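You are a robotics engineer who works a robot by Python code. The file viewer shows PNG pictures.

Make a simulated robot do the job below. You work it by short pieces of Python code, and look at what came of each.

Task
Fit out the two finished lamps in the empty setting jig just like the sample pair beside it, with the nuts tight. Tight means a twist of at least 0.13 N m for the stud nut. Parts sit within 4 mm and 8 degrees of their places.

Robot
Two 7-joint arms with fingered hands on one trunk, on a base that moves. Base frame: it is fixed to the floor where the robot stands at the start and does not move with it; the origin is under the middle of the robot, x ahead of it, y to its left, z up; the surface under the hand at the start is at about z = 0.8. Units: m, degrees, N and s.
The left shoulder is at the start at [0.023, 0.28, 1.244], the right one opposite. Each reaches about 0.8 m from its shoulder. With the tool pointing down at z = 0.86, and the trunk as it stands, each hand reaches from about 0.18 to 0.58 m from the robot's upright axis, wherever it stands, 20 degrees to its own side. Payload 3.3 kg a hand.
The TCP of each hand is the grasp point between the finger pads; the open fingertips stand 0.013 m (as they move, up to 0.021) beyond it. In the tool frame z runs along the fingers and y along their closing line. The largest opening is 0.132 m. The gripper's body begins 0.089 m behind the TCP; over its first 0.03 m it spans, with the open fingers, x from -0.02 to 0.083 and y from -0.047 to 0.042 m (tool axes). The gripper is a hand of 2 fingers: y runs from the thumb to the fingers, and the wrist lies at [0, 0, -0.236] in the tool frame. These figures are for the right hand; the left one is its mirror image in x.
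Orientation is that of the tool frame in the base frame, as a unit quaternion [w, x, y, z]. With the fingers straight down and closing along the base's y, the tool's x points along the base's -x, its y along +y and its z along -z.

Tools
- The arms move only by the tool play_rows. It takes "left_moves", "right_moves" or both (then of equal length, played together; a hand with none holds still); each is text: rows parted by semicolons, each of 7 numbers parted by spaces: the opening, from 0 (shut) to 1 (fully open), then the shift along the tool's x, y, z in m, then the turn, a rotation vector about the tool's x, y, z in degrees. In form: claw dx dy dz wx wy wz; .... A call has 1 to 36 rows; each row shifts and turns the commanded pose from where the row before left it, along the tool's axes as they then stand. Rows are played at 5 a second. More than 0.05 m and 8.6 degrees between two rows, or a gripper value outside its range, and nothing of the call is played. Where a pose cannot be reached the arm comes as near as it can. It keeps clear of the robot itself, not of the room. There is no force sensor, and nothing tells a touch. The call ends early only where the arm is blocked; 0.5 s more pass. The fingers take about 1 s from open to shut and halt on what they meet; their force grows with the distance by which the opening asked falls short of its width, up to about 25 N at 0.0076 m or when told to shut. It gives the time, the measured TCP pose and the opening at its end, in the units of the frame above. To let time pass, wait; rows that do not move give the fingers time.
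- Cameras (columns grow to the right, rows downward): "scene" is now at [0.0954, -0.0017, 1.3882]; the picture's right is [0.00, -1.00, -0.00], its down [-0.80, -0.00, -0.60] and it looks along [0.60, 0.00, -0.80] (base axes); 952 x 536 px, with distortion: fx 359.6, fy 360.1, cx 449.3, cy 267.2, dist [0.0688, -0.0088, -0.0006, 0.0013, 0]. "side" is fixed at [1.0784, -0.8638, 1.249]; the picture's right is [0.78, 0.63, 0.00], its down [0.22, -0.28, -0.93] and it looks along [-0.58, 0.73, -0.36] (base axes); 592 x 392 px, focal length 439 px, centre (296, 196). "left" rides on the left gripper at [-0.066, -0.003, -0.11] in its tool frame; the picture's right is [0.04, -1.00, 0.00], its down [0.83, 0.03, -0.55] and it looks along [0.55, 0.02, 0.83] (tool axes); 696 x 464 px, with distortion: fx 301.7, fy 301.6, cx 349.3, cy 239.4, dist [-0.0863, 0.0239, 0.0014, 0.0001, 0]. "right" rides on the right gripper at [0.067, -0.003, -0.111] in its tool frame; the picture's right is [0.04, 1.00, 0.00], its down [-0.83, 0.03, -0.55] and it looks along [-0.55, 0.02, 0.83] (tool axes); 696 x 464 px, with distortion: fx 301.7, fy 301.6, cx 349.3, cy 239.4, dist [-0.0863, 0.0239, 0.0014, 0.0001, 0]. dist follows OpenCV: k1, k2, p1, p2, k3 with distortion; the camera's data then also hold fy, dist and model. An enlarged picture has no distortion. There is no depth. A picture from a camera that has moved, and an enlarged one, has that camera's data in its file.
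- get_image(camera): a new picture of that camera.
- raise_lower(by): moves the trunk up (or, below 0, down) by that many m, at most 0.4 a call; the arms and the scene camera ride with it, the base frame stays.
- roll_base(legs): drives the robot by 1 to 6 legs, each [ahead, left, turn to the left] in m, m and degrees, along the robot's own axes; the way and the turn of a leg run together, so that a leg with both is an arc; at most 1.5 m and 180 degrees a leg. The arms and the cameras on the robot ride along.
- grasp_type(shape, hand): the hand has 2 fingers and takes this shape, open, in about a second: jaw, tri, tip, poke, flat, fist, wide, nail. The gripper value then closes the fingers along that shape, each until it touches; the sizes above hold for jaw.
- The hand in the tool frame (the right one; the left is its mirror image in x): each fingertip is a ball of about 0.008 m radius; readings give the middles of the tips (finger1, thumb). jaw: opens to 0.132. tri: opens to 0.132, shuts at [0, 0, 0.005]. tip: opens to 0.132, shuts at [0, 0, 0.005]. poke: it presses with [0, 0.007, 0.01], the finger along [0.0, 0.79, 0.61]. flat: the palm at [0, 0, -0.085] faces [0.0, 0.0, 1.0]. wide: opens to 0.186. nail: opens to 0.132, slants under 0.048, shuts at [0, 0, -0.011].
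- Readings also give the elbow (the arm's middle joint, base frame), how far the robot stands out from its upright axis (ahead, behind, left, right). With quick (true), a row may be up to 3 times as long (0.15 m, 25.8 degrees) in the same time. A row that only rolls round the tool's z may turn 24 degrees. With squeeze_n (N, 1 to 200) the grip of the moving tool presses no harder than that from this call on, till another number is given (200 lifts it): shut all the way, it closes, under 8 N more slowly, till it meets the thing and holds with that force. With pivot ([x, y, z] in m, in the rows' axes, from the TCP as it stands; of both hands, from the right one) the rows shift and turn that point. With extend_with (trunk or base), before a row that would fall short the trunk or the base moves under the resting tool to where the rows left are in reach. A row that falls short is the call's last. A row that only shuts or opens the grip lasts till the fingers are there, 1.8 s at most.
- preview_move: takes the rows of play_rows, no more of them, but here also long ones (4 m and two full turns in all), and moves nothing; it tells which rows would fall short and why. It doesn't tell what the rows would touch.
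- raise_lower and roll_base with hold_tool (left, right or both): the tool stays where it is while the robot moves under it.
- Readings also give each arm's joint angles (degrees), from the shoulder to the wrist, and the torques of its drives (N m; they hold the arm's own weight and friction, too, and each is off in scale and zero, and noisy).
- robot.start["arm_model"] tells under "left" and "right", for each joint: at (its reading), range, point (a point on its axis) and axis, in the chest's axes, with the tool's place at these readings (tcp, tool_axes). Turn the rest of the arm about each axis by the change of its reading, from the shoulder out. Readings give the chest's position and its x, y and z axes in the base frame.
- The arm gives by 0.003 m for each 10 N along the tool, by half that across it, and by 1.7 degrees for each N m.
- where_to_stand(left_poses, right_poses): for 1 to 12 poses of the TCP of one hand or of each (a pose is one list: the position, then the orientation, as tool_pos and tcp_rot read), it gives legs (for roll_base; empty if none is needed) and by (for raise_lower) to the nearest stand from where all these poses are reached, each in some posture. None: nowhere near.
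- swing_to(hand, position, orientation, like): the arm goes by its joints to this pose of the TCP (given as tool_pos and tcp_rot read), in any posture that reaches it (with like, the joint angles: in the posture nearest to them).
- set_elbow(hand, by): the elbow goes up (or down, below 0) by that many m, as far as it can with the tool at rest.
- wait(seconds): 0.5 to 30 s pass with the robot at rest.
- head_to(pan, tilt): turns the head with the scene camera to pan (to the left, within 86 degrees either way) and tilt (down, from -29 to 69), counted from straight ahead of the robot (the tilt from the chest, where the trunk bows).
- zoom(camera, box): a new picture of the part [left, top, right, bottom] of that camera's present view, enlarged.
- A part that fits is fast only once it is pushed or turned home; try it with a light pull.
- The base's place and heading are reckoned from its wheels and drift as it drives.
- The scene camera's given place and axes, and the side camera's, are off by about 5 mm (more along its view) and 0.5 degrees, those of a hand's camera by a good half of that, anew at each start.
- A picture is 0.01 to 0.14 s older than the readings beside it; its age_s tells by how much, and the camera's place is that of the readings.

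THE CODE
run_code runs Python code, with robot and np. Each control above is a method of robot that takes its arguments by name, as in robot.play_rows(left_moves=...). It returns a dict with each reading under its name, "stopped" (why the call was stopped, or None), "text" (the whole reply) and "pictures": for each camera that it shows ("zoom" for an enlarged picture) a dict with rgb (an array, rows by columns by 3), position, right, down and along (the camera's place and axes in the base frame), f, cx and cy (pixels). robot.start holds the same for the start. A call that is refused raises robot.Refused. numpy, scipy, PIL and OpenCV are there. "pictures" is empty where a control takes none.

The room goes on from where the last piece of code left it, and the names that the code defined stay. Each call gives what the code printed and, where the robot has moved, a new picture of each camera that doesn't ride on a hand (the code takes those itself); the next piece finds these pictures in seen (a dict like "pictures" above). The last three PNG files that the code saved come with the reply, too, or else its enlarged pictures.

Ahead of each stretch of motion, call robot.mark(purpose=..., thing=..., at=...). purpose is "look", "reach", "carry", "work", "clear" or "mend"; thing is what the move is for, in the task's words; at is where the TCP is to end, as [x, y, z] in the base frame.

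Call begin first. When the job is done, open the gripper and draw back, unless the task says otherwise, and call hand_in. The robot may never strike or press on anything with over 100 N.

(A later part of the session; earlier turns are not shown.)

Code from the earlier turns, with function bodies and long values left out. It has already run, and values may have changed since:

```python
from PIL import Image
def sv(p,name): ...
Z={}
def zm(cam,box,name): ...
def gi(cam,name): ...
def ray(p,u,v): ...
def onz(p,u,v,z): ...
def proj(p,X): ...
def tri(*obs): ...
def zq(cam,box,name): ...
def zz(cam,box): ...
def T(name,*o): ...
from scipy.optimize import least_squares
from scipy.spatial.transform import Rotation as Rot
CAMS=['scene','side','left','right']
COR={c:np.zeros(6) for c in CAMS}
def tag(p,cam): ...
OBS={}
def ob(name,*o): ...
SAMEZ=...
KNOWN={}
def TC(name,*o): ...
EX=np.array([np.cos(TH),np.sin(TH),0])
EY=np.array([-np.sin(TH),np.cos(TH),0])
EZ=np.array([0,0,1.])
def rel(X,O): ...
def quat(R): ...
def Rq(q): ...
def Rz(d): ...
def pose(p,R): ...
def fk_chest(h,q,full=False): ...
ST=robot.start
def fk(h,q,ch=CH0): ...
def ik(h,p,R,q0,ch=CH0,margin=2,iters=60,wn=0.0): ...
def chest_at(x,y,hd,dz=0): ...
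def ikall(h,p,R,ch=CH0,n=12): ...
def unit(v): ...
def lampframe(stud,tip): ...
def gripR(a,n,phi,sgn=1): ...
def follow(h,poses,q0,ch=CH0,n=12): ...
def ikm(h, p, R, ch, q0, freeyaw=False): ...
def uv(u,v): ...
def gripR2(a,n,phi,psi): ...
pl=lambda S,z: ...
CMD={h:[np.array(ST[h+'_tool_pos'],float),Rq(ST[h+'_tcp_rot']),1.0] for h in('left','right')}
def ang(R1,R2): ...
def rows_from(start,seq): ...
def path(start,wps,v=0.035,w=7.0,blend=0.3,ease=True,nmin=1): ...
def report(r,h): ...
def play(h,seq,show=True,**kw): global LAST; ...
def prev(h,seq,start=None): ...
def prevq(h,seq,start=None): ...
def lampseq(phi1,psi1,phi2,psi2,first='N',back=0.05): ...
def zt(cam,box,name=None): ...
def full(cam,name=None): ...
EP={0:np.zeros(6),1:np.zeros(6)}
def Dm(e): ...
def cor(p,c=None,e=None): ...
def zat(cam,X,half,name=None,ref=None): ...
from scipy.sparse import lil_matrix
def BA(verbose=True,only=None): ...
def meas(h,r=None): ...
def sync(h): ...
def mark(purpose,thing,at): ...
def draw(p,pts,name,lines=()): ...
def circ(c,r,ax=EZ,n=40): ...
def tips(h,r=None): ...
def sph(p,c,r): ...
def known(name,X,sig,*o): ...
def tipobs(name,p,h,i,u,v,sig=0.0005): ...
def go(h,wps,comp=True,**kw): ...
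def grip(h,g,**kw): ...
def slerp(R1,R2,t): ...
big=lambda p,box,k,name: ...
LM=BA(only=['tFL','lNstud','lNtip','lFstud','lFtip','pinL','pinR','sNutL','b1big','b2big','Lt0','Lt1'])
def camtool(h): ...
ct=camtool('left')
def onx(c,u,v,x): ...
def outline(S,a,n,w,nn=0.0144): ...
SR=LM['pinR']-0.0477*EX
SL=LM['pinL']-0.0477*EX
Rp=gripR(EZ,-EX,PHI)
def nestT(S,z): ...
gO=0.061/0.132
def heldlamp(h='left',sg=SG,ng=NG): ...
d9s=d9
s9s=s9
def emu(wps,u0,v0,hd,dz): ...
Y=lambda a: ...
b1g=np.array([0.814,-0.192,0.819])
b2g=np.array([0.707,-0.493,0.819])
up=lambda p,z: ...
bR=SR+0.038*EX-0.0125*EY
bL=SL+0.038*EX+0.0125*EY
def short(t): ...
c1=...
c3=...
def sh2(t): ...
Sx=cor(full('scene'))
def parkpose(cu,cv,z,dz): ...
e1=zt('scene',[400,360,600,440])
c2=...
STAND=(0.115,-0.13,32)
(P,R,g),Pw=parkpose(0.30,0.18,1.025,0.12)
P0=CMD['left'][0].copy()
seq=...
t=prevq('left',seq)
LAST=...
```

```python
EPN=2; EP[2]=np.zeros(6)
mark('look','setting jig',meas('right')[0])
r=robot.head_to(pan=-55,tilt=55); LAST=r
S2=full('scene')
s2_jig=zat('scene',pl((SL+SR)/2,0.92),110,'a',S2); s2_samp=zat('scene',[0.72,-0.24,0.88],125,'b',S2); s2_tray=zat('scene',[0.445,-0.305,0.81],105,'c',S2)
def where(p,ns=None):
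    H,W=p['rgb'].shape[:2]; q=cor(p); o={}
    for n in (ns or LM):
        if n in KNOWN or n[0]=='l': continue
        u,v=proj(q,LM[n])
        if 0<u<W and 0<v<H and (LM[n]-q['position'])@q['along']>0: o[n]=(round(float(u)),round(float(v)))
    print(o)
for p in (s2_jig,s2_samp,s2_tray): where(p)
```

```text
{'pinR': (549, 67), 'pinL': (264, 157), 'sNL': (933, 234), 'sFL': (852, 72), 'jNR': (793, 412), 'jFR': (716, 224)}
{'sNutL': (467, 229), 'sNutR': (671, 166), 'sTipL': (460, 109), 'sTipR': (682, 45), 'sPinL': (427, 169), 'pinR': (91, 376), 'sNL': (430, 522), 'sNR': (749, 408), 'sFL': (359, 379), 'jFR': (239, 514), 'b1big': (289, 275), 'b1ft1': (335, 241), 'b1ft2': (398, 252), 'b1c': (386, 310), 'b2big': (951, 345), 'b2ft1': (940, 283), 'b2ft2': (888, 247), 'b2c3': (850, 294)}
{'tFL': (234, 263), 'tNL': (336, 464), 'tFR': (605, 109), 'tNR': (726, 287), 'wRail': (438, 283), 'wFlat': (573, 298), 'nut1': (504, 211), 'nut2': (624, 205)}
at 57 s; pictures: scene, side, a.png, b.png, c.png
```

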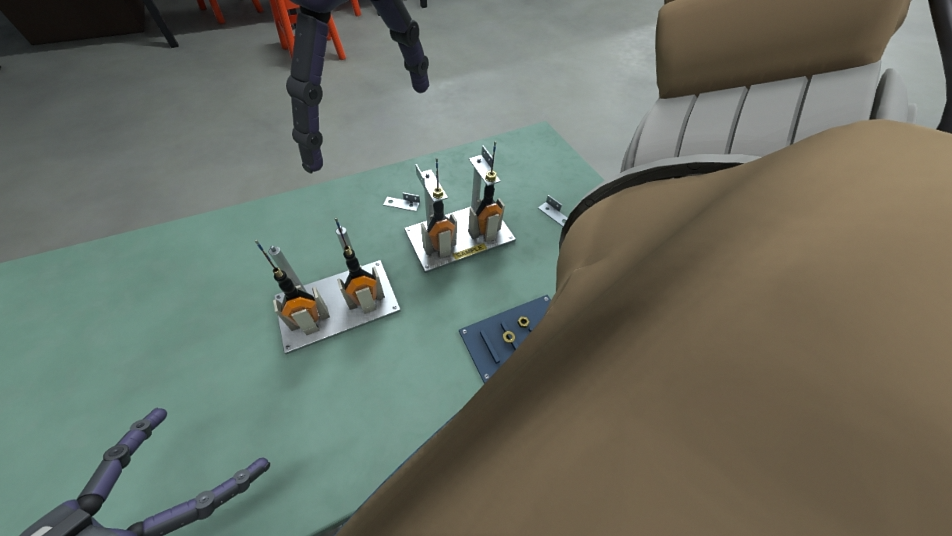

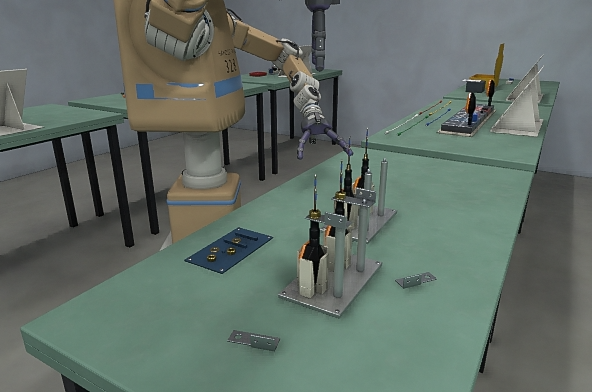

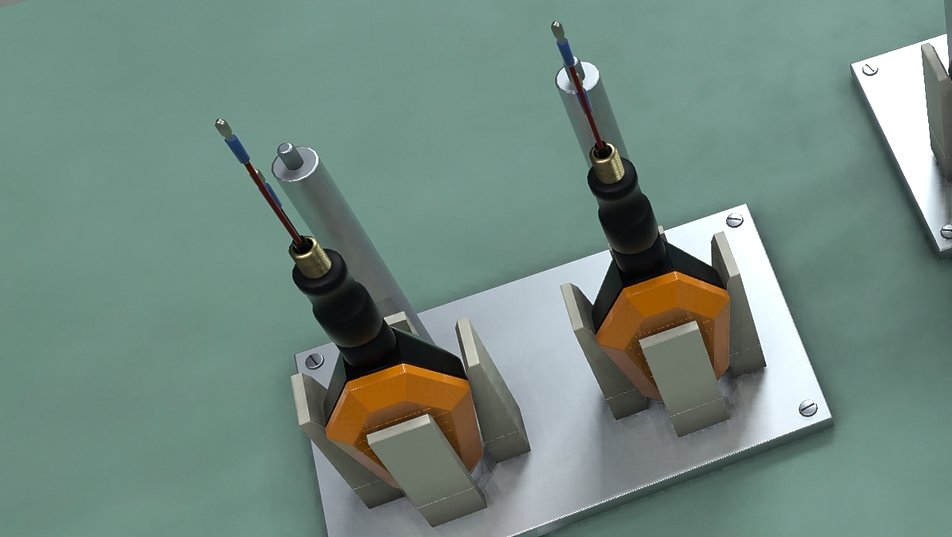

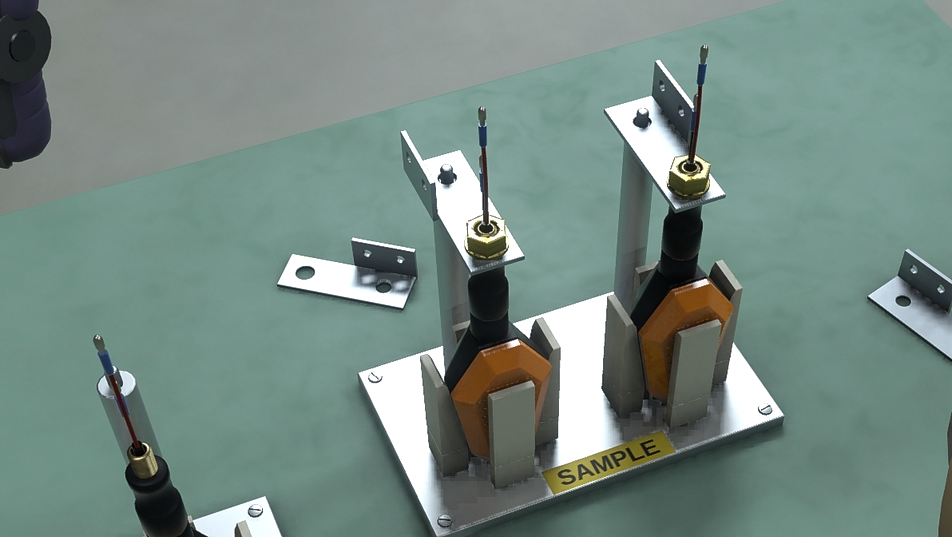

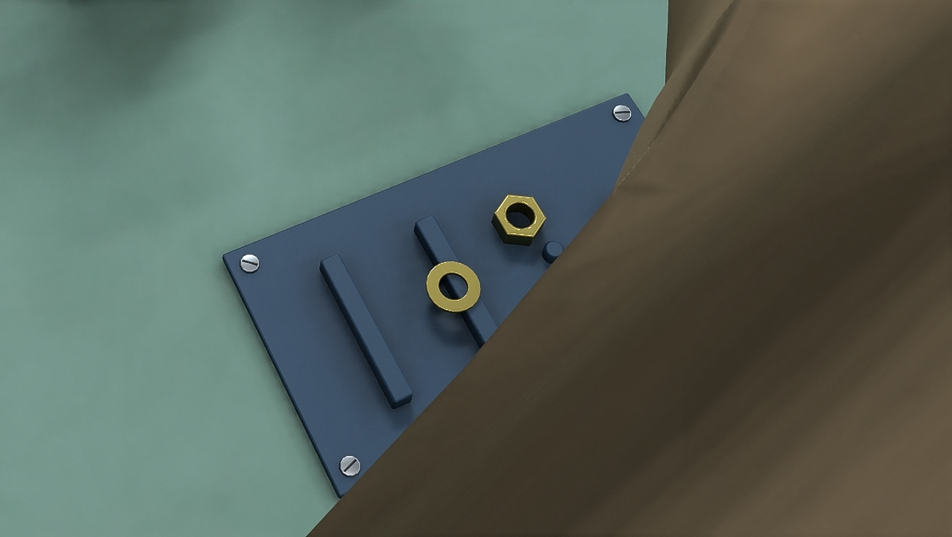

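```python
ob('pinL',(s2_jig,286,150)); ob('sFL',(s2_jig,870,69),(s2_samp,375,377)); ob('jNR',(s2_jig,808,408)); ob('jFR',(s2_jig,735,220),(s2_samp,255,510))
ob('sNutL',(s2_samp,486,228)); ob('sNutR',(s2_samp,691,167)); ob('sTipL',(s2_samp,482,108)); ob('sTipR',(s2_samp,705,46)); ob('sPinL',(s2_samp,447,167))
ob('sNL',(s2_samp,445,521)); ob('sNR',(s2_samp,765,409)); ob('b1big',(s2_samp,305,272)); ob('b1ft1',(s2_samp,352,239)); ob('b1ft2',(s2_samp,416,249)); ob('b1c',(s2_samp,402,307)); ob('b2ft2',(s2_samp,907,250)); ob('b2c3',(s2_samp,868,296))
ob('tFL',(s2_tray,250,263)); ob('tNL',(s2_tray,350,466)); ob('tFR',(s2_tray,622,113)); ob('wRail',(s2_tray,454,286)); ob('nut1',(s2_tray,520,215))
ob('tipL',(s2_jig,219,120),(s9s,220,99),(d9s,299,83)); ob('tipR',(s2_jig,556,22),(s9s,683,61),(d9s,194,133))
ob('studL',(s2_jig,304,248),(s9s,272,329),(d9s,290,240)); ob('studR',(s2_jig,604,154),(s9s,696,290),(d9s,188,302))
LM=BA(only=['tipL','tipR','studL','studR','pinL','pinR','b1big','sNutL','tFL'])
R2=full('right','a'); L2b=full('left','b'); where(R2); where(L2b)
```

```text
scene [ 0.5642 -1.2209  9.6849] [-0.0424 -0.1507  0.0404]
side [-2.221   1.0655 -6.8049] [-0.3926 -0.0913  0.1516]
left [-1.0439  1.1514 -7.3254] [-0.0212 -0.0087 -0.0937]
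right [-0.3793 -1.8776 -3.9031] [-0.0259 -0.1442  0.074 ]
ep 1 [ 0.2816  0.3969 -0.0233] [ 0.0048 -0.0145  0.0378]
ep 2 [ 0.2292  5.8091 -0.1168] [-0.0055  0.0147  0.7545]
tipL [0.5703 0.0336 1.0216] [0.3, 0.1, 0.3]
tipR [ 0.5832 -0.0651  1.0218] [0.2, 0.1, 0.0]
studL [0.5699 0.0341 0.9564] [0.2, 0.1, 0.2]
studR [ 0.5833 -0.0647  0.9566] [0.3, 0.2, 0.1]
pinL [0.617  0.041  0.9535] [0.4, 0.2, 0.0, 0.6, 0.4, 0.7]
pinR [ 0.6307 -0.0573  0.9536] [0.8, 0.2, 0.2, 0.6, 0.2, 0.1]
b1big [ 0.8218 -0.1509  0.8013] [0.3, 0.3, 0.7, 0.6, 0.4, 0.5]
sNutL [ 0.6664 -0.224   0.9577] [0.2, 0.2, 0.2, 0.1]
tFL [ 0.4759 -0.2186  0.8041] [0.2, 0.0, 0.4, 0.2, 0.0]
{'tFL': (337, 17), 'sNutL': (221, 151), 'sNutR': (136, 103), 'sTipL': (198, 171), 'sTipR': (94, 115), 'sPinL': (208, 182), 'pinR': (350, 213), 'pinL': (409, 248), 'sNL': (290, 116), 'sNR': (177, 45), 'sFL': (262, 170), 'jNR': (358, 115), 'jFR': (323, 168), 'b1big': (245, 213), 'b1ft1': (228, 208), 'b1ft2': (216, 190), 'b1c': (234, 181), 'b2ft1': (65, 1), 'b2ft2': (71, 35), 'b2c3': (102, 41), 'tipL': (445, 254), 'tipR': (376, 210), 'studL': (433, 225), 'studR': (372, 185)}
{'tFL': (200, 167), 'tNL': (133, 160), 'tFR': (174, 184), 'tNR': (120, 180), 'wRail': (160, 178), 'wFlat': (138, 176), 'nut1': (166, 181), 'nut2': (150, 184), 'sNutL': (300, 260), 'sNutR': (274, 258), 'sTipL': (301, 293), 'sTipR': (275, 287), 'sPinL': (319, 256), 'pinR': (357, 264), 'pinL': (412, 268), 'sNL': (292, 177), 'sNR': (247, 191), 'sFL': (337, 183), 'jNR': (289, 164), 'jFR': (344, 172), 'b1big': (374, 183), 'b1ft1': (363, 193), 'b1ft2': (346, 194), 'b1c': (344, 184), 'b2big': (224, 195), 'b2ft1': (235, 203), 'b2ft2': (250, 203), 'b2c1': (219, 194), 'b2c2': (219, 195), 'b2c3': (251, 194), 'tipL': (389, 331), 'tipR': (333, 316), 'studL': (388, 275), 'studR': (332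, 269)}
at 57 s; pictures: a.png, b.png
```

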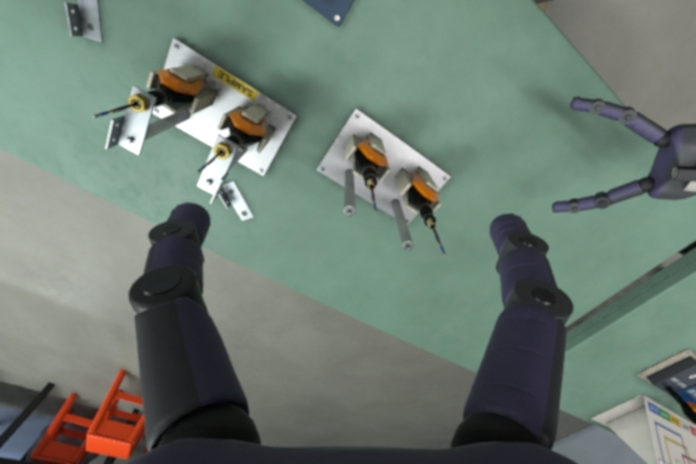

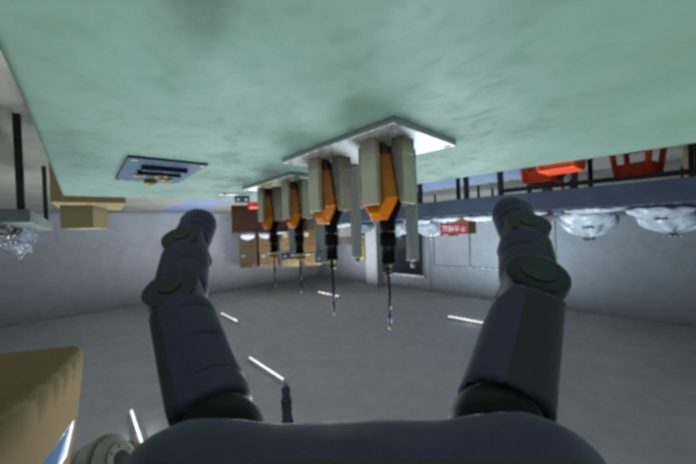

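```python
r2_jig=zt('right',[305,100,475,265],'a'); r2_samp=zt('right',[85,35,305,225],'b'); l2_jig=zt('left',[280,235,440,342],'c')
for p in (r2_jig,r2_samp,l2_jig): where(p)
```

```text
{'pinR': (236, 319), 'pinL': (396, 413), 'sNL': (71, 51), 'jNR': (257, 47), 'jFR': (162, 196), 'tipL': (495, 429), 'tipR': (305, 310), 'studL': (460, 350), 'studR': (294, 242)}
{'sNutL': (424, 291), 'sNutR': (214, 171), 'sTipL': (370, 336), 'sTipR': (111, 196), 'sPinL': (395, 362), 'sNL': (581, 214), 'sNR': (309, 34), 'sFL': (517, 336), 'jFR': (655, 333), 'b1big': (480, 432), 'b1ft1': (441, 421), 'b1ft2': (414, 379), 'b1c': (454, 359), 'b2c3': (124, 17)}
{'sNutL': (91, 107), 'sTipL': (96, 247), 'sPinL': (175, 90), 'pinR': (333, 122), 'pinL': (568, 140), 'tipL': (470, 407), 'tipR': (232, 342), 'studL': (464, 169), 'studR': (227, 145)}
at 57 s; pictures: a.png, b.png, c.png
```

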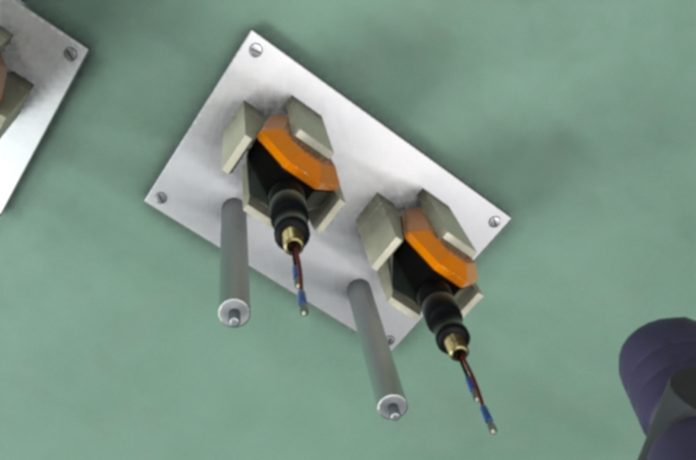

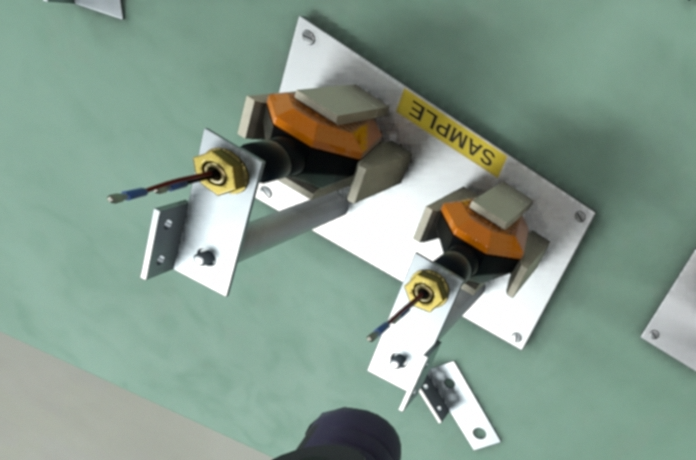

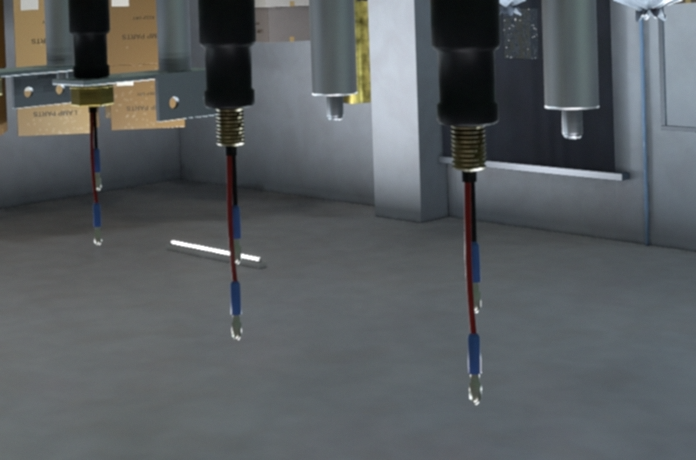

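```python
ob('pinR',(r2_jig,234,320),(l2_jig,336,119)); ob('pinL',(r2_jig,395,415),(l2_jig,573,137)); ob('sNL',(r2_jig,70,53),(r2_samp,581,216)); ob('jNR',(r2_jig,256,49)); ob('jFR',(r2_jig,161,198),(r2_samp,655,334))
ob('tipL',(r2_jig,494,432),(l2_jig,476,404)); ob('tipR',(r2_jig,304,314),(l2_jig,237,340)); ob('studL',(r2_jig,459,353),(l2_jig,469,169)); ob('studR',(r2_jig,293,245),(l2_jig,231,145))
ob('sNutL',(r2_samp,424,293)); ob('sNutR',(r2_samp,213,174)); ob('sTipL',(r2_samp,369,339),(l2_jig,98,245)); ob('sTipR',(r2_samp,109,200)); ob('sNR',(r2_samp,308,37)); ob('sFL',(r2_samp,517,338)); ob('b1big',(r2_samp,479,433)); ob('b1c',(r2_samp,453,361))
SH={}
def shot(p): return (p['cam'],p.get('ep',0))+tuple(np.round(np.array(p['position'])*1e4).astype(int).tolist())
def cor(p,c=None,e=None,s=None):
    c=COR[p['cam']] if c is None else c
    s=SH.get(shot(p),np.zeros(6)) if s is None else s
    c=c+s
    R=np.array([p['right'],p['down'],p['along']],float).T
    U,_,Vt=np.linalg.svd(R); R=U@Vt
    R2=R@Rot.from_rotvec(c[3:]).as_matrix(); pos=np.array(p['position'])+R@c[:3]
    if p['cam']!='side':
        Rd,td=Dm(EP[p.get('ep',0)] if e is None else e); R2=Rd@R2; pos=Rd@pos+td
    q={k:v for k,v in p.items()}
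    q['position']=pos; q['right'],q['down'],q['along']=R2.T
    return q
def BA(verbose=True,only=None):
    names=list(OBS); eps=[e for e in EP if e!=0]
    X0=[KNOWN[n][0] if n in KNOWN else (LM[n] if n in LM else tri(*[(cor(p),u,v) for p,u,v in OBS[n]])[0]) for n in names]
    pics={id(p):{k:v for k,v in p.items() if k!='rgb'} for n in names for p,u,v in OBS[n]}
    fixedp={id(p) for n in KNOWN for p,u,v in OBS[n]}
    shots=sorted({shot(p) for k,p in pics.items() if p['cam']!='side' and k not in fixedp})
    sidx={k:(shots.index(shot(p)) if p['cam']!='side' and k not in fixedp else None) for k,p in pics.items()}
    no=24+6*len(eps); ns=no+6*len(shots)
    x0=np.concatenate([np.concatenate([COR[c] for c in CAMS]+[EP[e] for e in eps]+[SH.get(s,np.zeros(6)) for s in shots]),np.ravel(X0)])
    def res(x,detail=False):
        C={c:x[6*i:6*i+6] for i,c in enumerate(CAMS)}; E={0:np.zeros(6)}; E.update({e:x[24+6*i:30+6*i] for i,e in enumerate(eps)})
        Sv=x[no:ns].reshape(-1,6); X=dict(zip(names,x[ns:].reshape(-1,3)))
        cp={k:cor(p,C[p['cam']],E[p.get('ep',0)],np.zeros(6) if sidx[k] is None else Sv[sidx[k]]) for k,p in pics.items()}
        r=[];det={};dep=[]
        for j,n in enumerate(names):
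            cj=list(range(ns+3*j,ns+3*j+3))
            for p,u,v in OBS[n]:
                q=cp[id(p)]; d=np.linalg.norm(X[n]-q['position'])
                e=(proj(q,X[n])-[u,v]); sig=np.hypot(1.0,0.00015*q['f']/d)
                r+=list(e/sig)
                if detail:
                    det.setdefault(n,[]).append(round(float(np.linalg.norm(e)*d/q['f']*1000),1)); k=sidx[id(p)]
                    dep+=[cj+([] if k is None else list(range(no+6*k,no+6*k+6)))]*2
            if n in KNOWN: r+=list((X[n]-KNOWN[n][0])/KNOWN[n][1]); dep+=[cj]*3
        for g in SAMEZ:
            z=np.array([X[n][2] for n in g]); r+=list((z-z.mean())/0.0002); dep+=[[ns+3*names.index(n)+2 for n in g]]*len(g)
        for c in CAMS:
            s=1 if c in('scene','side') else 0.55
            r+=list(C[c]/(s*np.array([.003,.003,.007,.005,.005,.005]))); dep+=[[]]*6
        for e in eps: r+=list(E[e]/np.array([.01,.01,.0003,.0004,.0004,.02])); dep+=[[]]*6
        for k in range(len(shots)): r+=list(Sv[k]/np.array([.0005]*3+[.0012]*3)); dep+=[[no+6*k+i] for i in range(6)]
        return (X,C,E,Sv,det,dep) if detail else np.array(r)
    dep=res(x0,True)[5]; Sp=lil_matrix((len(dep),len(x0))); Sp[:,:no]=1
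    for i,d in enumerate(dep):
        for j in d: Sp[i,j]=1
    from scipy.optimize._numdiff import approx_derivative, group_columns
    gr=group_columns(Sp)
    s=least_squares(res,x0,jac=lambda x:approx_derivative(res,x,method='2-point',abs_step=1e-7,sparsity=(Sp,gr)).toarray(),loss='soft_l1',f_scale=2,x_scale=0.001,max_nfev=14)
    X,C,E,Sv,det,_=res(s.x,True); COR.update({c:C[c].copy() for c in CAMS}); EP.update({e:E[e].copy() for e in eps}); SH.update({s_:Sv[k].copy() for k,s_ in enumerate(shots)})
    if verbose:
        for c in CAMS: print(c,C[c][:3]*1000,np.degrees(C[c][3:]))
        for e in eps: print('ep',e,E[e][:3]*1000,np.degrees(E[e][3:]))
        print('shots',[(s_[0][0],np.round(Sv[k][:3]*1000,1).tolist()) for k,s_ in enumerate(shots)])
        for n in (only or names): print(n,X[n],det[n])
    return X
LM=BA(only=['tipL','tipR','studL','studR','pinL','pinR','b1big','b1ft1','b1ft2','b1c','b2big','b2ft1','b2ft2','b2c1','b2c2','b2c3','sNutL','tFL','wRail','wFlat','nut1','nut2'])
```

```text
scene [-0.1097 -1.6098 10.0237] [-0.0523 -0.1537  0.0638]
side [-2.1667  1.6098 -6.0353] [-0.3504 -0.074   0.1806]
left [-0.8936  0.7866 -7.4619] [-0.1011  0.0254 -0.0331]
right [-0.0778 -2.1184 -3.4369] [-0.0453 -0.1053  0.1142]
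ep 1 [-0.0046  0.081  -0.0172] [ 0.0022 -0.0039  0.0232]
ep 2 [-0.4379  5.2433 -0.0618] [-0.0052  0.0034  0.7438]
shots [('l', [-0.6, -0.1, -0.2]), ('l', [-0.3, 0.2, 0.1]), ('l', [0.2, -0.2, -0.2]), ('l', [-0.1, -0.1, 0.1]), ('l', [-0.3, 0.0, 0.0]), ('r', [-0.0, -0.0, -0.2]), ('r', [0.0, -0.1, 0.1]), ('s', [0.4, 0.0, -0.0]), ('s', [-0.0, 0.1, 0.1]), ('s', [-0.0, -0.0, -0.1]), ('s', [-0.4, -0.1, 0.1])]
tipL [0.5705 0.0341 1.0213] [0.4, 0.1, 0.3, 0.1, 0.1]
tipR [ 0.5833 -0.0647  1.0216] [0.2, 0.1, 0.2, 0.3, 0.1]
studL [0.5699 0.0344 0.9566] [0.1, 0.2, 0.3, 0.5, 0.3]
studR [ 0.5833 -0.0643  0.9567] [0.4, 0.0, 0.2, 0.2, 0.5]
pinL [0.6172 0.0414 0.9533] [0.4, 0.2, 0.2, 0.5, 0.3, 0.7, 0.3, 0.2]
pinR [ 0.6309 -0.057   0.9535] [0.7, 0.3, 0.4, 0.4, 0.2, 0.1, 0.7, 0.2]
b1big [ 0.8218 -0.1507  0.8013] [0.2, 0.3, 0.8, 0.5, 0.3, 0.6, 0.1]
b1ft1 [ 0.8211 -0.1802  0.8208] [0.1, 0.3, 0.2, 0.3]
b1ft2 [ 0.8022 -0.213   0.821 ] [0.1, 0.1, 0.3, 0.7]
b1c [ 0.779  -0.1992  0.8012] [0.1, 0.0, 1.0, 0.8, 0.4]
b2big [ 0.6643 -0.4966  0.8014] [0.2, 0.2, 0.4]
b2ft1 [ 0.6939 -0.4989  0.8208] [0.0, 0.0]
b2ft2 [ 0.7283 -0.4833  0.8209] [0.2, 0.5, 0.3]
b2c1 [ 0.6474 -0.4902  0.8012] [0.1, 0.2]
b2c2 [ 0.6579 -0.5134  0.8012] [0.1, 0.1]
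b2c3 [ 0.717  -0.4587  0.8011] [0.1, 0.1, 0.2]
sNutL [ 0.6664 -0.2236  0.9576] [0.2, 0.2, 0.3, 0.1, 0.6]
tFL [ 0.4759 -0.2181  0.8042] [0.2, 0.1, 0.4, 0.1, 0.1]
wRail [ 0.4434 -0.2862  0.813 ] [0.1, 0.1, 0.2, 0.4, 0.3, 0.2]
wFlat [ 0.427  -0.3346  0.8048] [0.2, 0.3, 0.2, 0.2, 0.0]
nut1 [ 0.4644 -0.3212  0.8116] [0.2, 0.1, 0.3, 0.2, 0.0]
nut2 [ 0.4542 -0.3661  0.8117] [0.2, 0.1, 0.2, 0.2]
at 57 s; pictures: none, as the robot has not moved
```

```python
sync('right'); sync('left')
ZT=0.7992
def hv(a): return np.array([np.cos(np.radians(a)),np.sin(np.radians(a)),0])
GA=0.0355; GLAT=0.0139; GZ=0.015
h1=-119.95
b1g=up(LM['b1big']+GA*hv(h1)+GLAT*hv(h1+90),ZT+GZ+0.005); Rb1=Y(h1+180)
mark('reach','left bracket',b1g)
gB=0.021/0.132
seq=path(CMD['right'],[(np.array([0.76,-0.17,1.08]),Rb1,0.4),(up(b1g,0.98),Rb1,gB),(b1g+[0,0,0.04],Rb1,gB)],v=0.035,blend=0.45)
t=prevq('right',seq+[(b1g-[0,0,.004],Rb1,gB)]); print(len(seq),t,b1g)
def brk(big,hd,side,zb,R=None):
    # outline of a bracket: big-hole centre xy, heading to the small hole, side +1 left / -1 right, z of its underside
    a=hv(hd); l=hv(hd+90)*side; o=np.array([big[0],big[1],zb+0.002])
    plate=[o+s*a+t*l for s,t in [(-.0128,-.01275),(-.0128,.01275),(.0636,.01275),(.0636,-.01275),(-.0128,-.01275)]]
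    fl=[o+s*a+0.0129*l+z*EZ for s,z in [(.026,0),(.026,.0196),(.0637,.0196),(.0637,0)]]
    return [plate,fl,circ(o,0.0058),circ(o+0.0477*a,0.0045)]
if t.startswith('every'):
    r=play('right',seq); tp=tips('right')
    R3=full('right'); draw(R3,tp,'a',[sph(R3,t,0.008) for t in tp]+brk(LM['b1big'],h1,1,ZT))
    r3=zt('right',[255,125,445,252]); draw(r3,tp,'b',[sph(r3,t,0.008) for t in tp]+brk(LM['b1big'],h1,1,ZT))
    d3=zat('side',b1g+[0,0,.02],50); draw(d3,tp,'c',[sph(d3,t,0.008) for t in tp]+brk(LM['b1big'],h1,1,ZT))
```

```text
16 every row is in reach [ 0.8161 -0.1884  0.8192]
right t 61.0 stopped None pos [ 0.8158 -0.1889  0.8608] err mm [-0.3 -0.4  1.6] rot err [-0.12  0.2  -0.07] width 0.0206
   q [90.8, 32.9, -130.2, 36.4, -63.3, 31.3, -9.2] tau [15.44, 0.03, 1.96, -2.67, -0.13, -0.06, 0.08] tips [[-0.0004, 0.0177, 0.0049], [0.0002, -0.0178, 0.0055]]
at 61 s; pictures: scene, side, a.png, b.png, c.png
```

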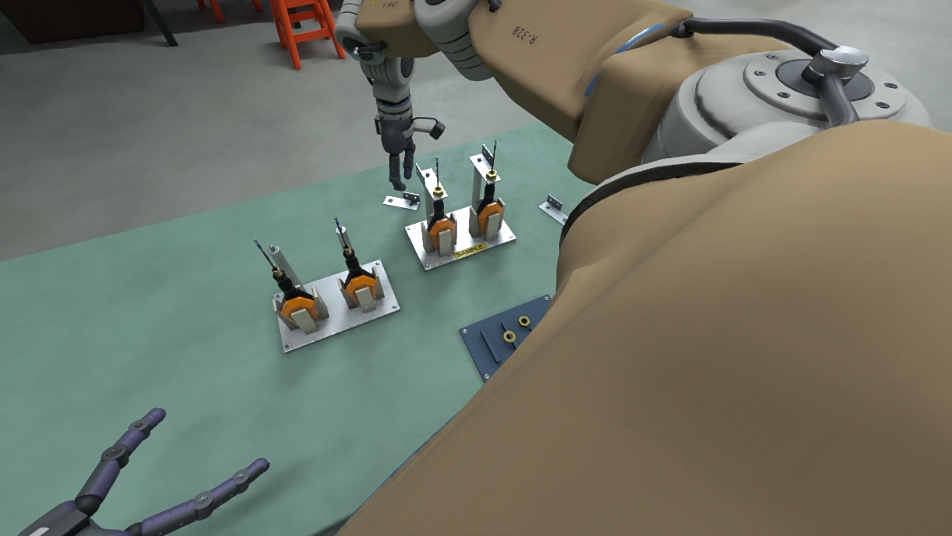

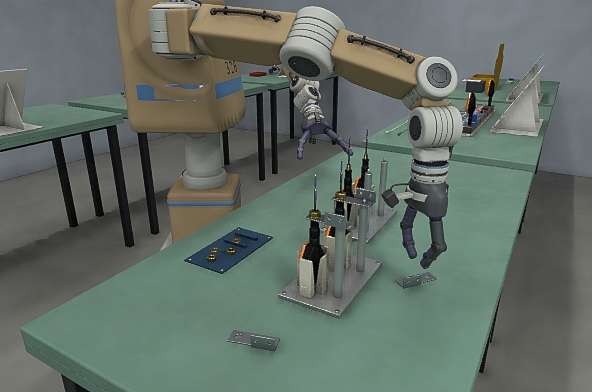

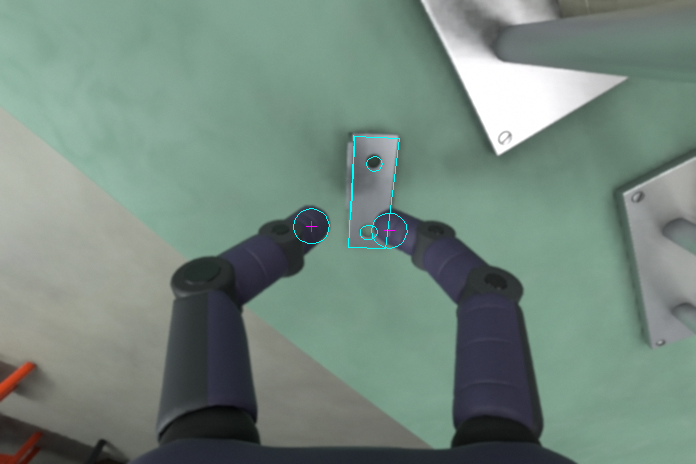

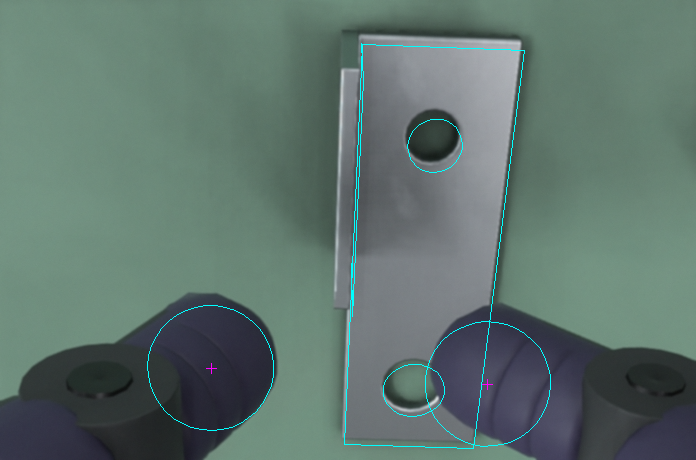

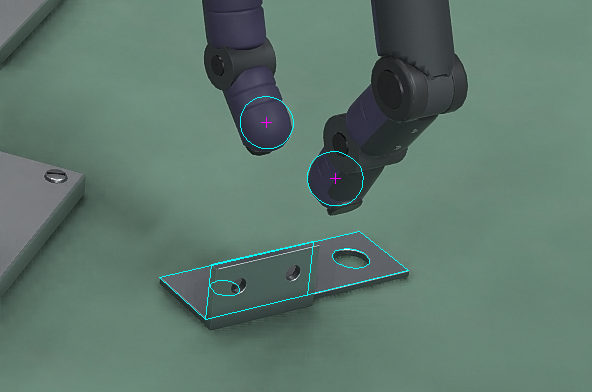

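```python
def tipobs(name,p,h,i,u,v,sig=0.0004):
    q={k:v_ for k,v_ in p.items()}; q['ep']=0
    P=np.array(LAST[h+'_tool_pos'])+Rq(LAST[h+'_tcp_rot'])@np.array(LAST[h+'_fingertips'][i])
    known(name,P,sig,(q,u,v))
print([proj(cor(r3),t) for t in tips('right')])
tipobs('Rt0',r3,'right',0,493,373); tipobs('Rt1',r3,'right',1,211,360)
r3b=zt('right',[470,100,696,250],'a')
ob('b1big',(r3,413,385)); ob('b1c',(r3,521,40)); ob('b1ft1',(r3,341,307)); ob('b1ft2',(r3,350,70))
ob('b1big',(d3,350,258)); ob('b1c',(d3,161,279)); ob('sFL',(d3,55,175))
where(r3b)
```

```text
[array([487.3428, 384.0596]), array([211.1093, 368.2397])]
{'sFL': (108, 147), 'jFR': (510, 309)}
at 61 s; pictures: a.png
```

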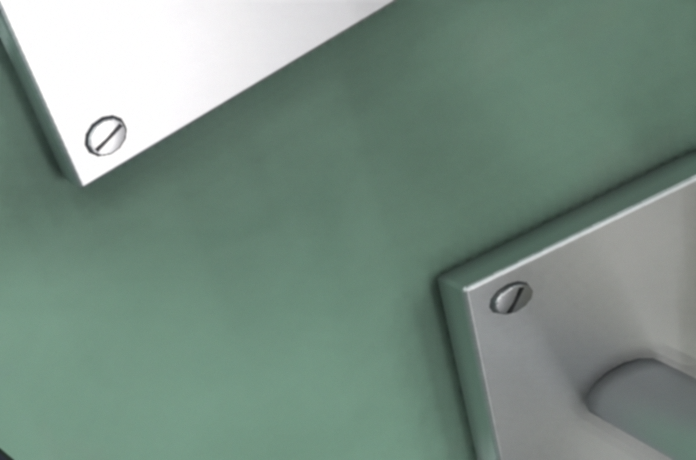

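```python
ob('sFL',(r3b,106,135)); ob('jFR',(r3b,511,298))
LM=BA(only=['tipL','studL','pinL','b1big','b1ft1','b1ft2','b1c','sFL','jFR','Rt0','Rt1','tFL'])
ZT=float(np.mean([LM[n][2] for n in('b1big','b1c','b2big','b2c1','b2c2')])-0.002); print(ZT)
d=LM['b1ft2']-LM['b1ft1']; print(np.degrees(np.arctan2(d[1],d[0])))
b1g=up(LM['b1big']+GA*hv(h1)+GLAT*hv(h1+90),ZT+GZ+0.005)
off=CMD['right'][0]-meas('right')[0]; print(off)
r=play('right',path(CMD['right'],[(b1g+0.7*off,Rb1,gB)],v=0.014))
print(b1g,tips('right'))
d3=zat('side',b1g,50); tp=tips('right'); draw(d3,tp,'a',[sph(d3,t,0.008) for t in tp])
r=grip('right',0,squeeze_n=10)
r4=zt('right',[215,75,485,315],'b'); d4=zat('side',b1g,50,'c')
```

```text
scene [-0.1035 -2.1827 10.1779] [-0.0788 -0.1488  0.0559]
side [-1.8915  2.074  -6.9261] [-0.3408 -0.0708  0.1885]
left [-0.9014  0.7862 -7.4073] [-0.0709  0.043  -0.0353]
right [-0.3352 -0.9045 -2.9815] [ 0.0061 -0.1287  0.1603]
ep 1 [ 0.3584 -0.0982  0.0002] [ 0.0019 -0.0045  0.0059]
ep 2 [-0.3749  5.3649 -0.0879] [-0.0026  0.0043  0.7231]
shots [('l', [-0.6, -0.2, -0.3]), ('l', [-0.2, 0.2, 0.1]), ('l', [0.3, -0.2, -0.2]), ('l', [-0.1, -0.1, 0.1]), ('l', [-0.3, 0.0, 0.1]), ('r', [0.0, -0.2, -0.4]), ('r', [-0.1, -0.6, -0.0]), ('r', [0.1, 0.4, 0.2]), ('s', [0.5, -0.0, 0.0]), ('s', [-0.0, 0.1, -0.0]), ('s', [-0.1, -0.0, -0.1]), ('s', [-0.4, -0.2, 0.1])]
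tipL [0.5712 0.034  1.0213] [0.3, 0.1, 0.4, 0.2, 0.1]
studL [0.5706 0.0343 0.9565] [0.1, 0.2, 0.3, 0.6, 0.3]
pinL [0.6179 0.0413 0.9532] [0.4, 0.2, 0.2, 0.5, 0.3, 0.6, 0.3, 0.2]
b1big [ 0.8223 -0.1508  0.8011] [0.3, 0.3, 0.7, 0.4, 0.4, 0.5, 0.4, 0.3, 0.2]
b1ft1 [ 0.8218 -0.1805  0.8205] [0.1, 0.3, 0.2, 0.3, 0.0]
b1ft2 [ 0.803  -0.2131  0.8207] [0.1, 0.2, 0.3, 0.8, 0.1]
b1c [ 0.7798 -0.1995  0.8008] [0.0, 0.2, 1.0, 0.8, 0.3, 0.2, 0.4]
sFL [ 0.7271 -0.1731  0.8074] [0.3, 0.5, 0.3, 0.2, 0.4, 0.3, 0.3, 0.2, 0.8, 0.2, 0.3]
jFR [ 0.656  -0.0961  0.8074] [0.8, 0.2, 1.9, 0.4, 0.3, 0.2, 0.0, 0.6, 0.2]
Rt0 [ 0.7996 -0.1889  0.8559] [0.1]
Rt1 [ 0.8304 -0.2076  0.8554] [0.1]
tFL [ 0.4765 -0.2183  0.8041] [0.2, 0.1, 0.4, 0.1, 0.1]
0.7990072813778273
-119.96379452805401
[ 0.0002  0.0004 -0.0016]
right t 62.3 stopped None pos [ 0.8163 -0.1888  0.8179] err mm [-0.5 -0.6  0. ] rot err [-0.18  0.3  -0.09] width 0.0206
   q [83.0, 28.3, -135.0, 26.8, -56.0, 37.7, -7.1] tau [15.15, 1.2, 1.3, -3.1, 0.01, -0.07, 0.03] tips [[-0.0004, 0.0177, 0.0049], [0.0002, -0.0178, 0.0055]]
[ 0.8166 -0.1885  0.819 ] [array([ 0.8012, -0.1797,  0.813 ]), array([ 0.8316, -0.1979,  0.8123])]
right t 63.6 stopped None pos [ 0.8163 -0.189   0.8179] err mm [-0.5 -0.8  0. ] rot err [-0.12  0.2  -0.09] width 0.0
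   q [83.1, 28.4, -134.9, 26.8, -56.0, 37.6, -7.1] tau [15.02, 0.25, 1.08, -3.7, 0.05, 0.01, 0.08] tips [[-0.0001, 0.0074, 0.0045], [0.0006, -0.008, 0.0051]]
at 64 s; pictures: scene, side, a.png, b.png, c.png
```

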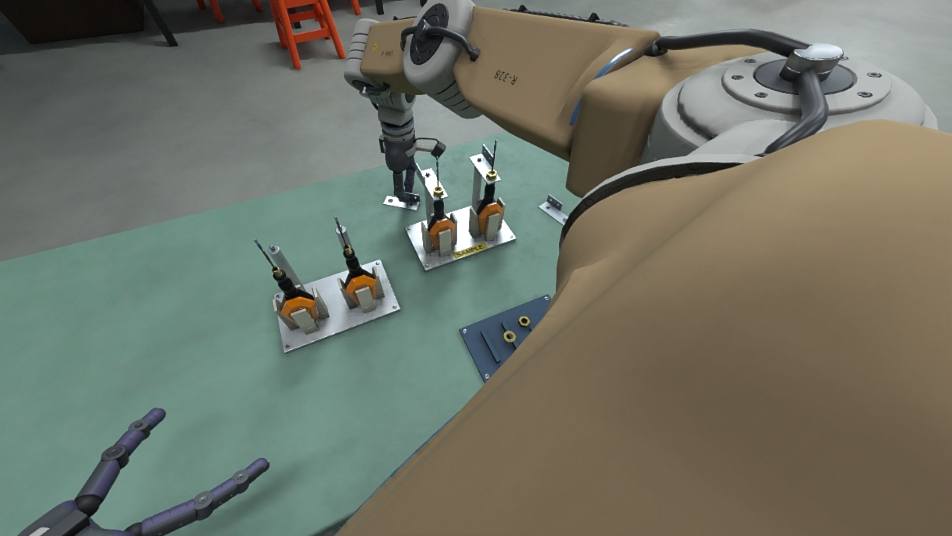

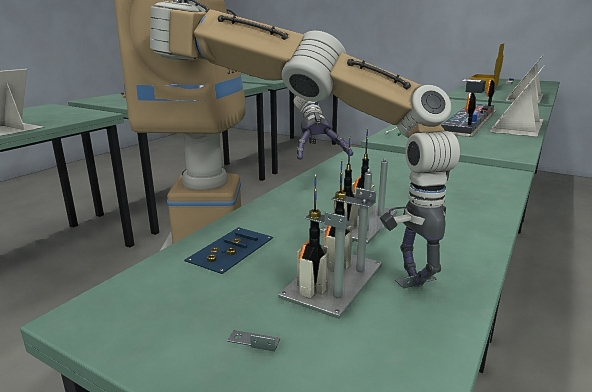

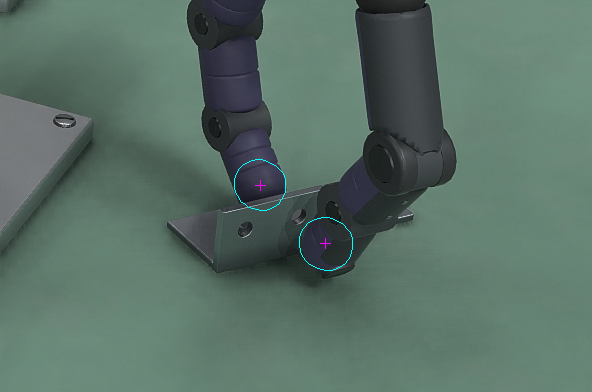

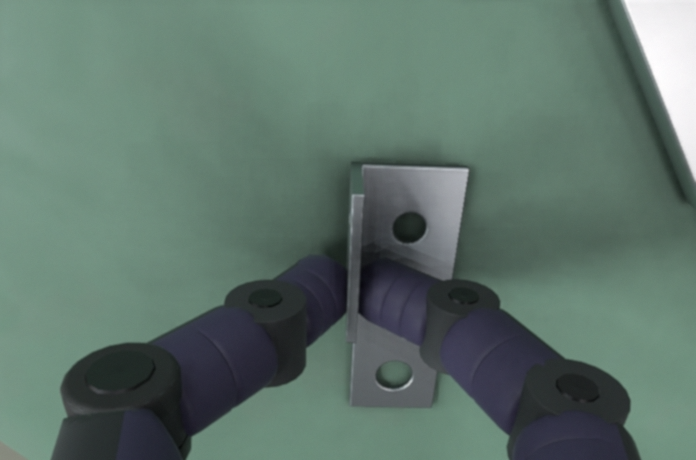

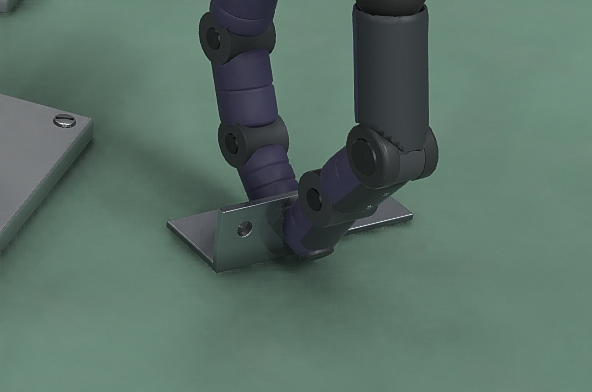

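```python
bLp=up(LM['studL']+GA*EX+GLAT*EY,0.965)
mark('carry','left bracket',bLp)
pre={h:meas(h) for h in('left','right')}; cpre=np.array(LAST['chest position'])
r=robot.raise_lower(by=0.12); LAST=r; print(r['stopped'],r['time_s'],np.array(r['chest position'])-cpre)
for h in('left','right'):
    print(h,meas(h)[0]-pre[h][0]); CMD[h][0]=CMD[h][0]+np.array([0,0,0.12]); report(r,h)
r5=zt('right',[215,75,485,315],'a')
Image.fromarray(np.hstack([r4['rgb'][140:440,270:520],r5['rgb'][140:440,270:520]])).resize((1250,750),Image.BICUBIC).save('b.png')
d5=zat('side',meas('right')[0],50,'c')
```

```text
None 65.7 [-0.0022 -0.0009  0.1236]
left [-0.      0.0007  0.1191]
left t 65.7 stopped None pos [0.3824 0.1313 1.0228] err mm [ 0.4  0.6 -0.9] rot err [0.1  0.3  0.01] width 0.132
   q [46.6, 43.4, -74.9, 113.2, -29.8, -8.5, -35.8] tau [7.41, 0.65, 7.38, 2.78, 0.72, 0.37, -0.04] tips [[0.0006, 0.0743, 0.0053], [0.0002, -0.0754, 0.0052]]
right [ 0.0003 -0.0009  0.1186]
right t 65.7 stopped None pos [ 0.8167 -0.1899  0.9365] err mm [-0.1 -1.7 -1.4] rot err [-0.18  0.3  -0.09] width 0.0
   q [82.0, 27.4, -138.7, 26.4, -52.7, 40.5, -3.9] tau [16.03, 1.17, 1.21, -3.32, -0.09, -0.01, 0.0] tips [[-0.0001, 0.0074, 0.0045], [0.0005, -0.0064, 0.0041]]
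at 66 s; pictures: scene, side, a.png, b.png, c.png
```

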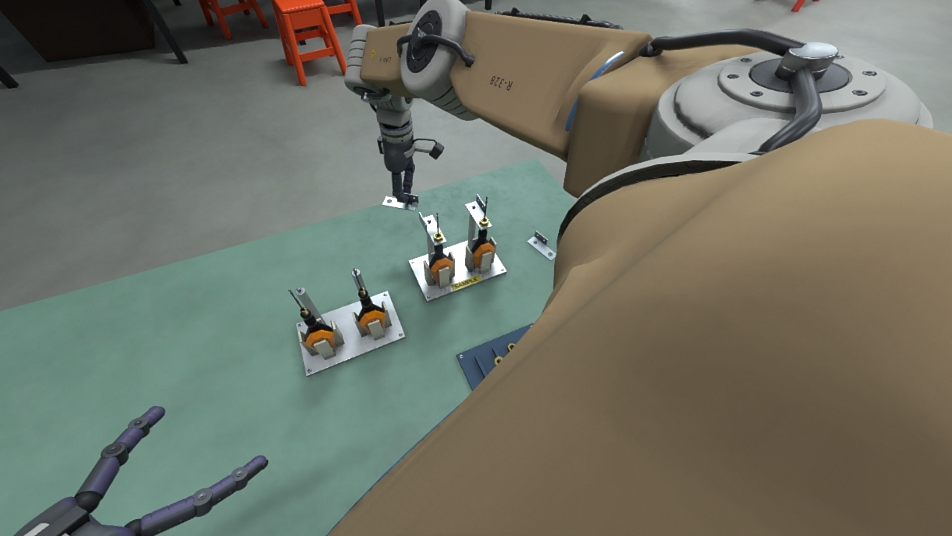

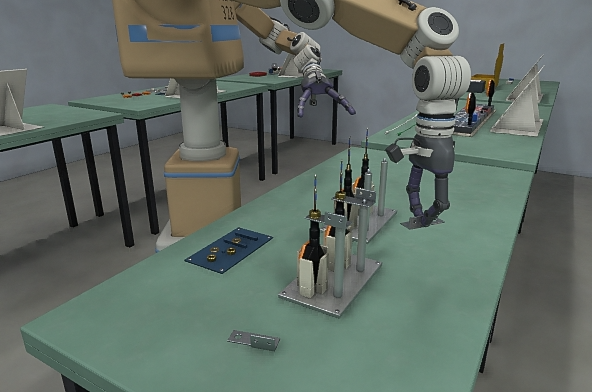

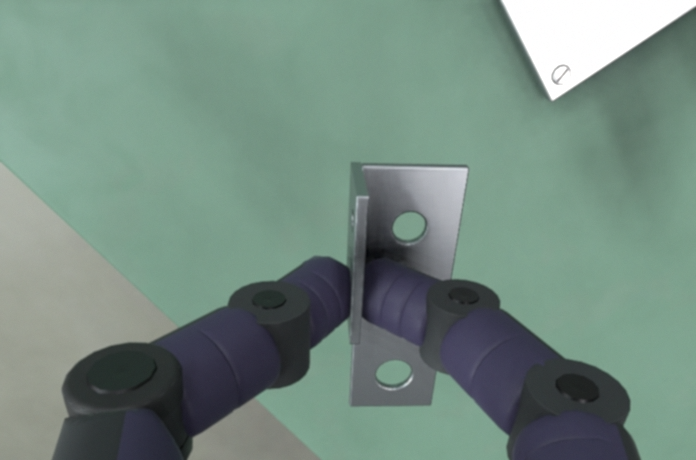

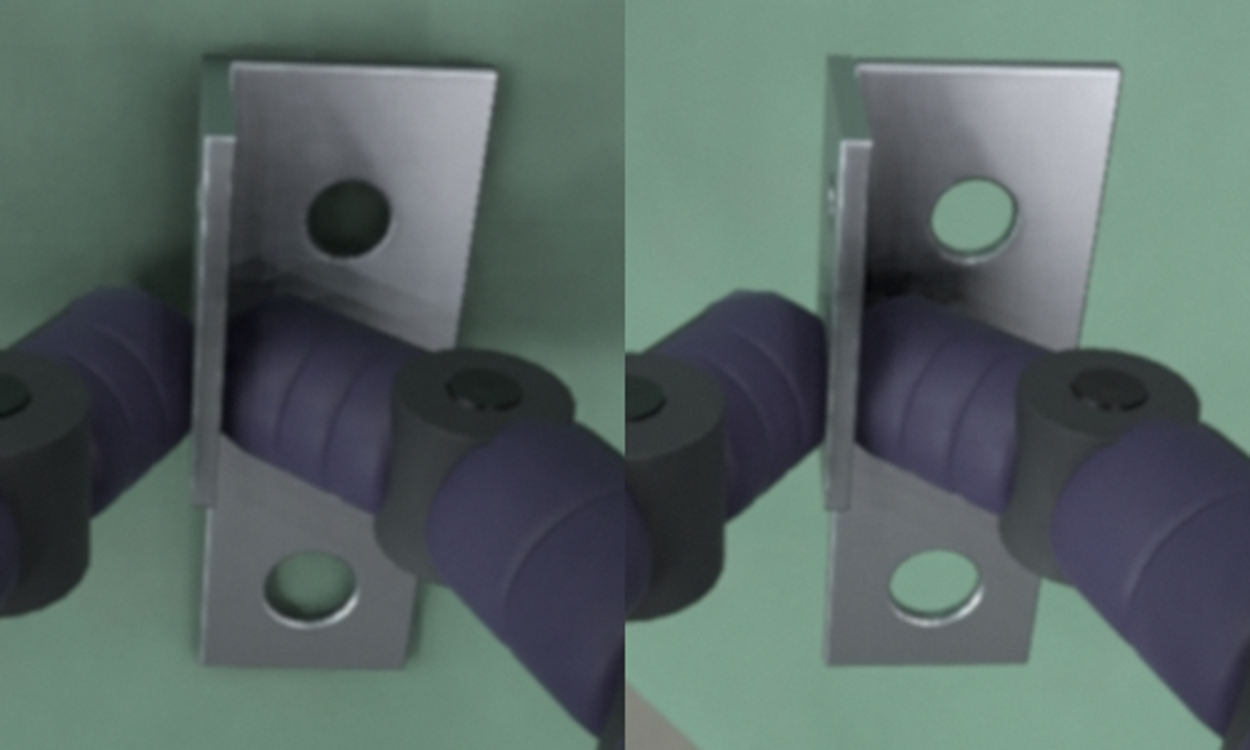

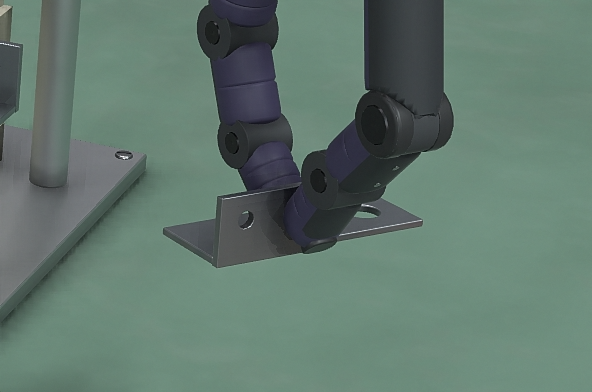

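```python
def intool(p,X,P,R): return R.T@(np.array(X)-P)
def cam_in_tool(p,h='right'):
    # zoomed hand picture expressed in the tool frame (mount corrected)
    base=camtool(h); o={k:v for k,v in p.items() if k in('f','cx','cy','fy','dist')}
    for k in('position','right','down','along'): o[k]=base[k]
    return o
def camtool(h):
    p=Z['L0'] if h=='left' else Z['R0']; q=cor(p,s=np.zeros(6)); P=np.array(ST[h+'_tool_pos']); R=Rq(ST[h+'_tcp_rot'])
    o={k:v for k,v in q.items() if k!='rgb'}
    o['position']=R.T@(q['position']-P)
    for k in('right','down','along'): o[k]=R.T@q[k]
    return o
def fitbracket(p,feats,side,x0):
    c=cam_in_tool(p)
    M={'big':(0,0,0),'small':(.0477,0,0),'farfree':(.0636,-.01275,0),'nearfree':(-.0128,-.01275,0),'nearfl':(-.0128,.01275,0),'topfar':(.0637,.0139,.0196),'topnear':(.026,.0139,.0196)}
    def res(x):
        R=Rot.from_rotvec(x[3:]).as_matrix()@x0[1]
        return np.concatenate([proj(c,x[:3]+R@(np.array(M[k])*[1,side,1]))-v for k,v in feats.items()])
    s=least_squares(res,np.r_[x0[0],0,0,0],x_scale=[.001]*3+[.02]*3)
    print('hole in tool',s.x[:3]*1000,'tilt deg',np.degrees(s.x[3:]),'res',np.round(s.fun,1))
    return s.x[:3],Rot.from_rotvec(s.x[3:]).as_matrix()@x0[1]
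Bt0=np.diag([1.,-1,-1])
fitbracket(r4,{'big':(394,373),'small':(409,227),'farfree':(469,169),'nearfree':(433,406),'nearfl':(351,406),'topfar':(356,195),'topnear':(352,341)},1,(np.array([-GA,0.0139,0.018]),Bt0))
hT,BT=fitbracket(r5,{'big':(394,374),'small':(409,226),'farfree':(468,167),'nearfree':(431,405),'nearfl':(351,405),'topfar':(362,197),'topnear':(355,343)},1,(np.array([-GA,0.0139,0.018]),Bt0))
d=LM['pinL']-LM['studL']; hL=np.degrees(np.arctan2(d[1],d[0])); print(hL,np.linalg.norm(d[:2]))
RL=Rz(hL)@BT.T; print(RL)
hov=LM['tipL']+[0,0,0.012]-RL@hT
seq=path(CMD['right'],[(np.array([0.80,-0.165,1.03]),slerp(Rb1,RL,0.12),0),(np.array([0.70,-0.05,1.068]),slerp(Rb1,RL,0.6),0),(hov,RL,0)],v=0.03,w=7.5,blend=0.45)
t=prevq('right',seq+[(hov-[0,0,0.09],RL,0)]); print(len(seq),t,hov)
```

```text
hole in tool [-37.9868  14.4579  16.986 ] tilt deg [-0.5036 -0.0327 -0.6356] res [ 0.9  0.9 -0.1  1.  -0.7 -1.1 -0.5  0.6  0.2 -1.5  0.9 -0.1 -0.7  0.3]
hole in tool [-37.7221  14.2221  16.8939] tilt deg [ 2.5281  0.3102 -0.4542] res [ 0.2 -0.6 -0.2  1.6  0.2 -0.3  0.4 -0.4 -0.5  0.2 -0.1 -0.6  0.   0.1]
8.372956276265928 0.0477554913011298
[[ 0.9905  0.1377  0.0009]
 [ 0.1377 -0.9895 -0.0444]
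 [-0.0052  0.0441 -0.999 ]]
20 every row is in reach [0.6066 0.054  1.0494]
at 66 s; pictures: scene, side
```

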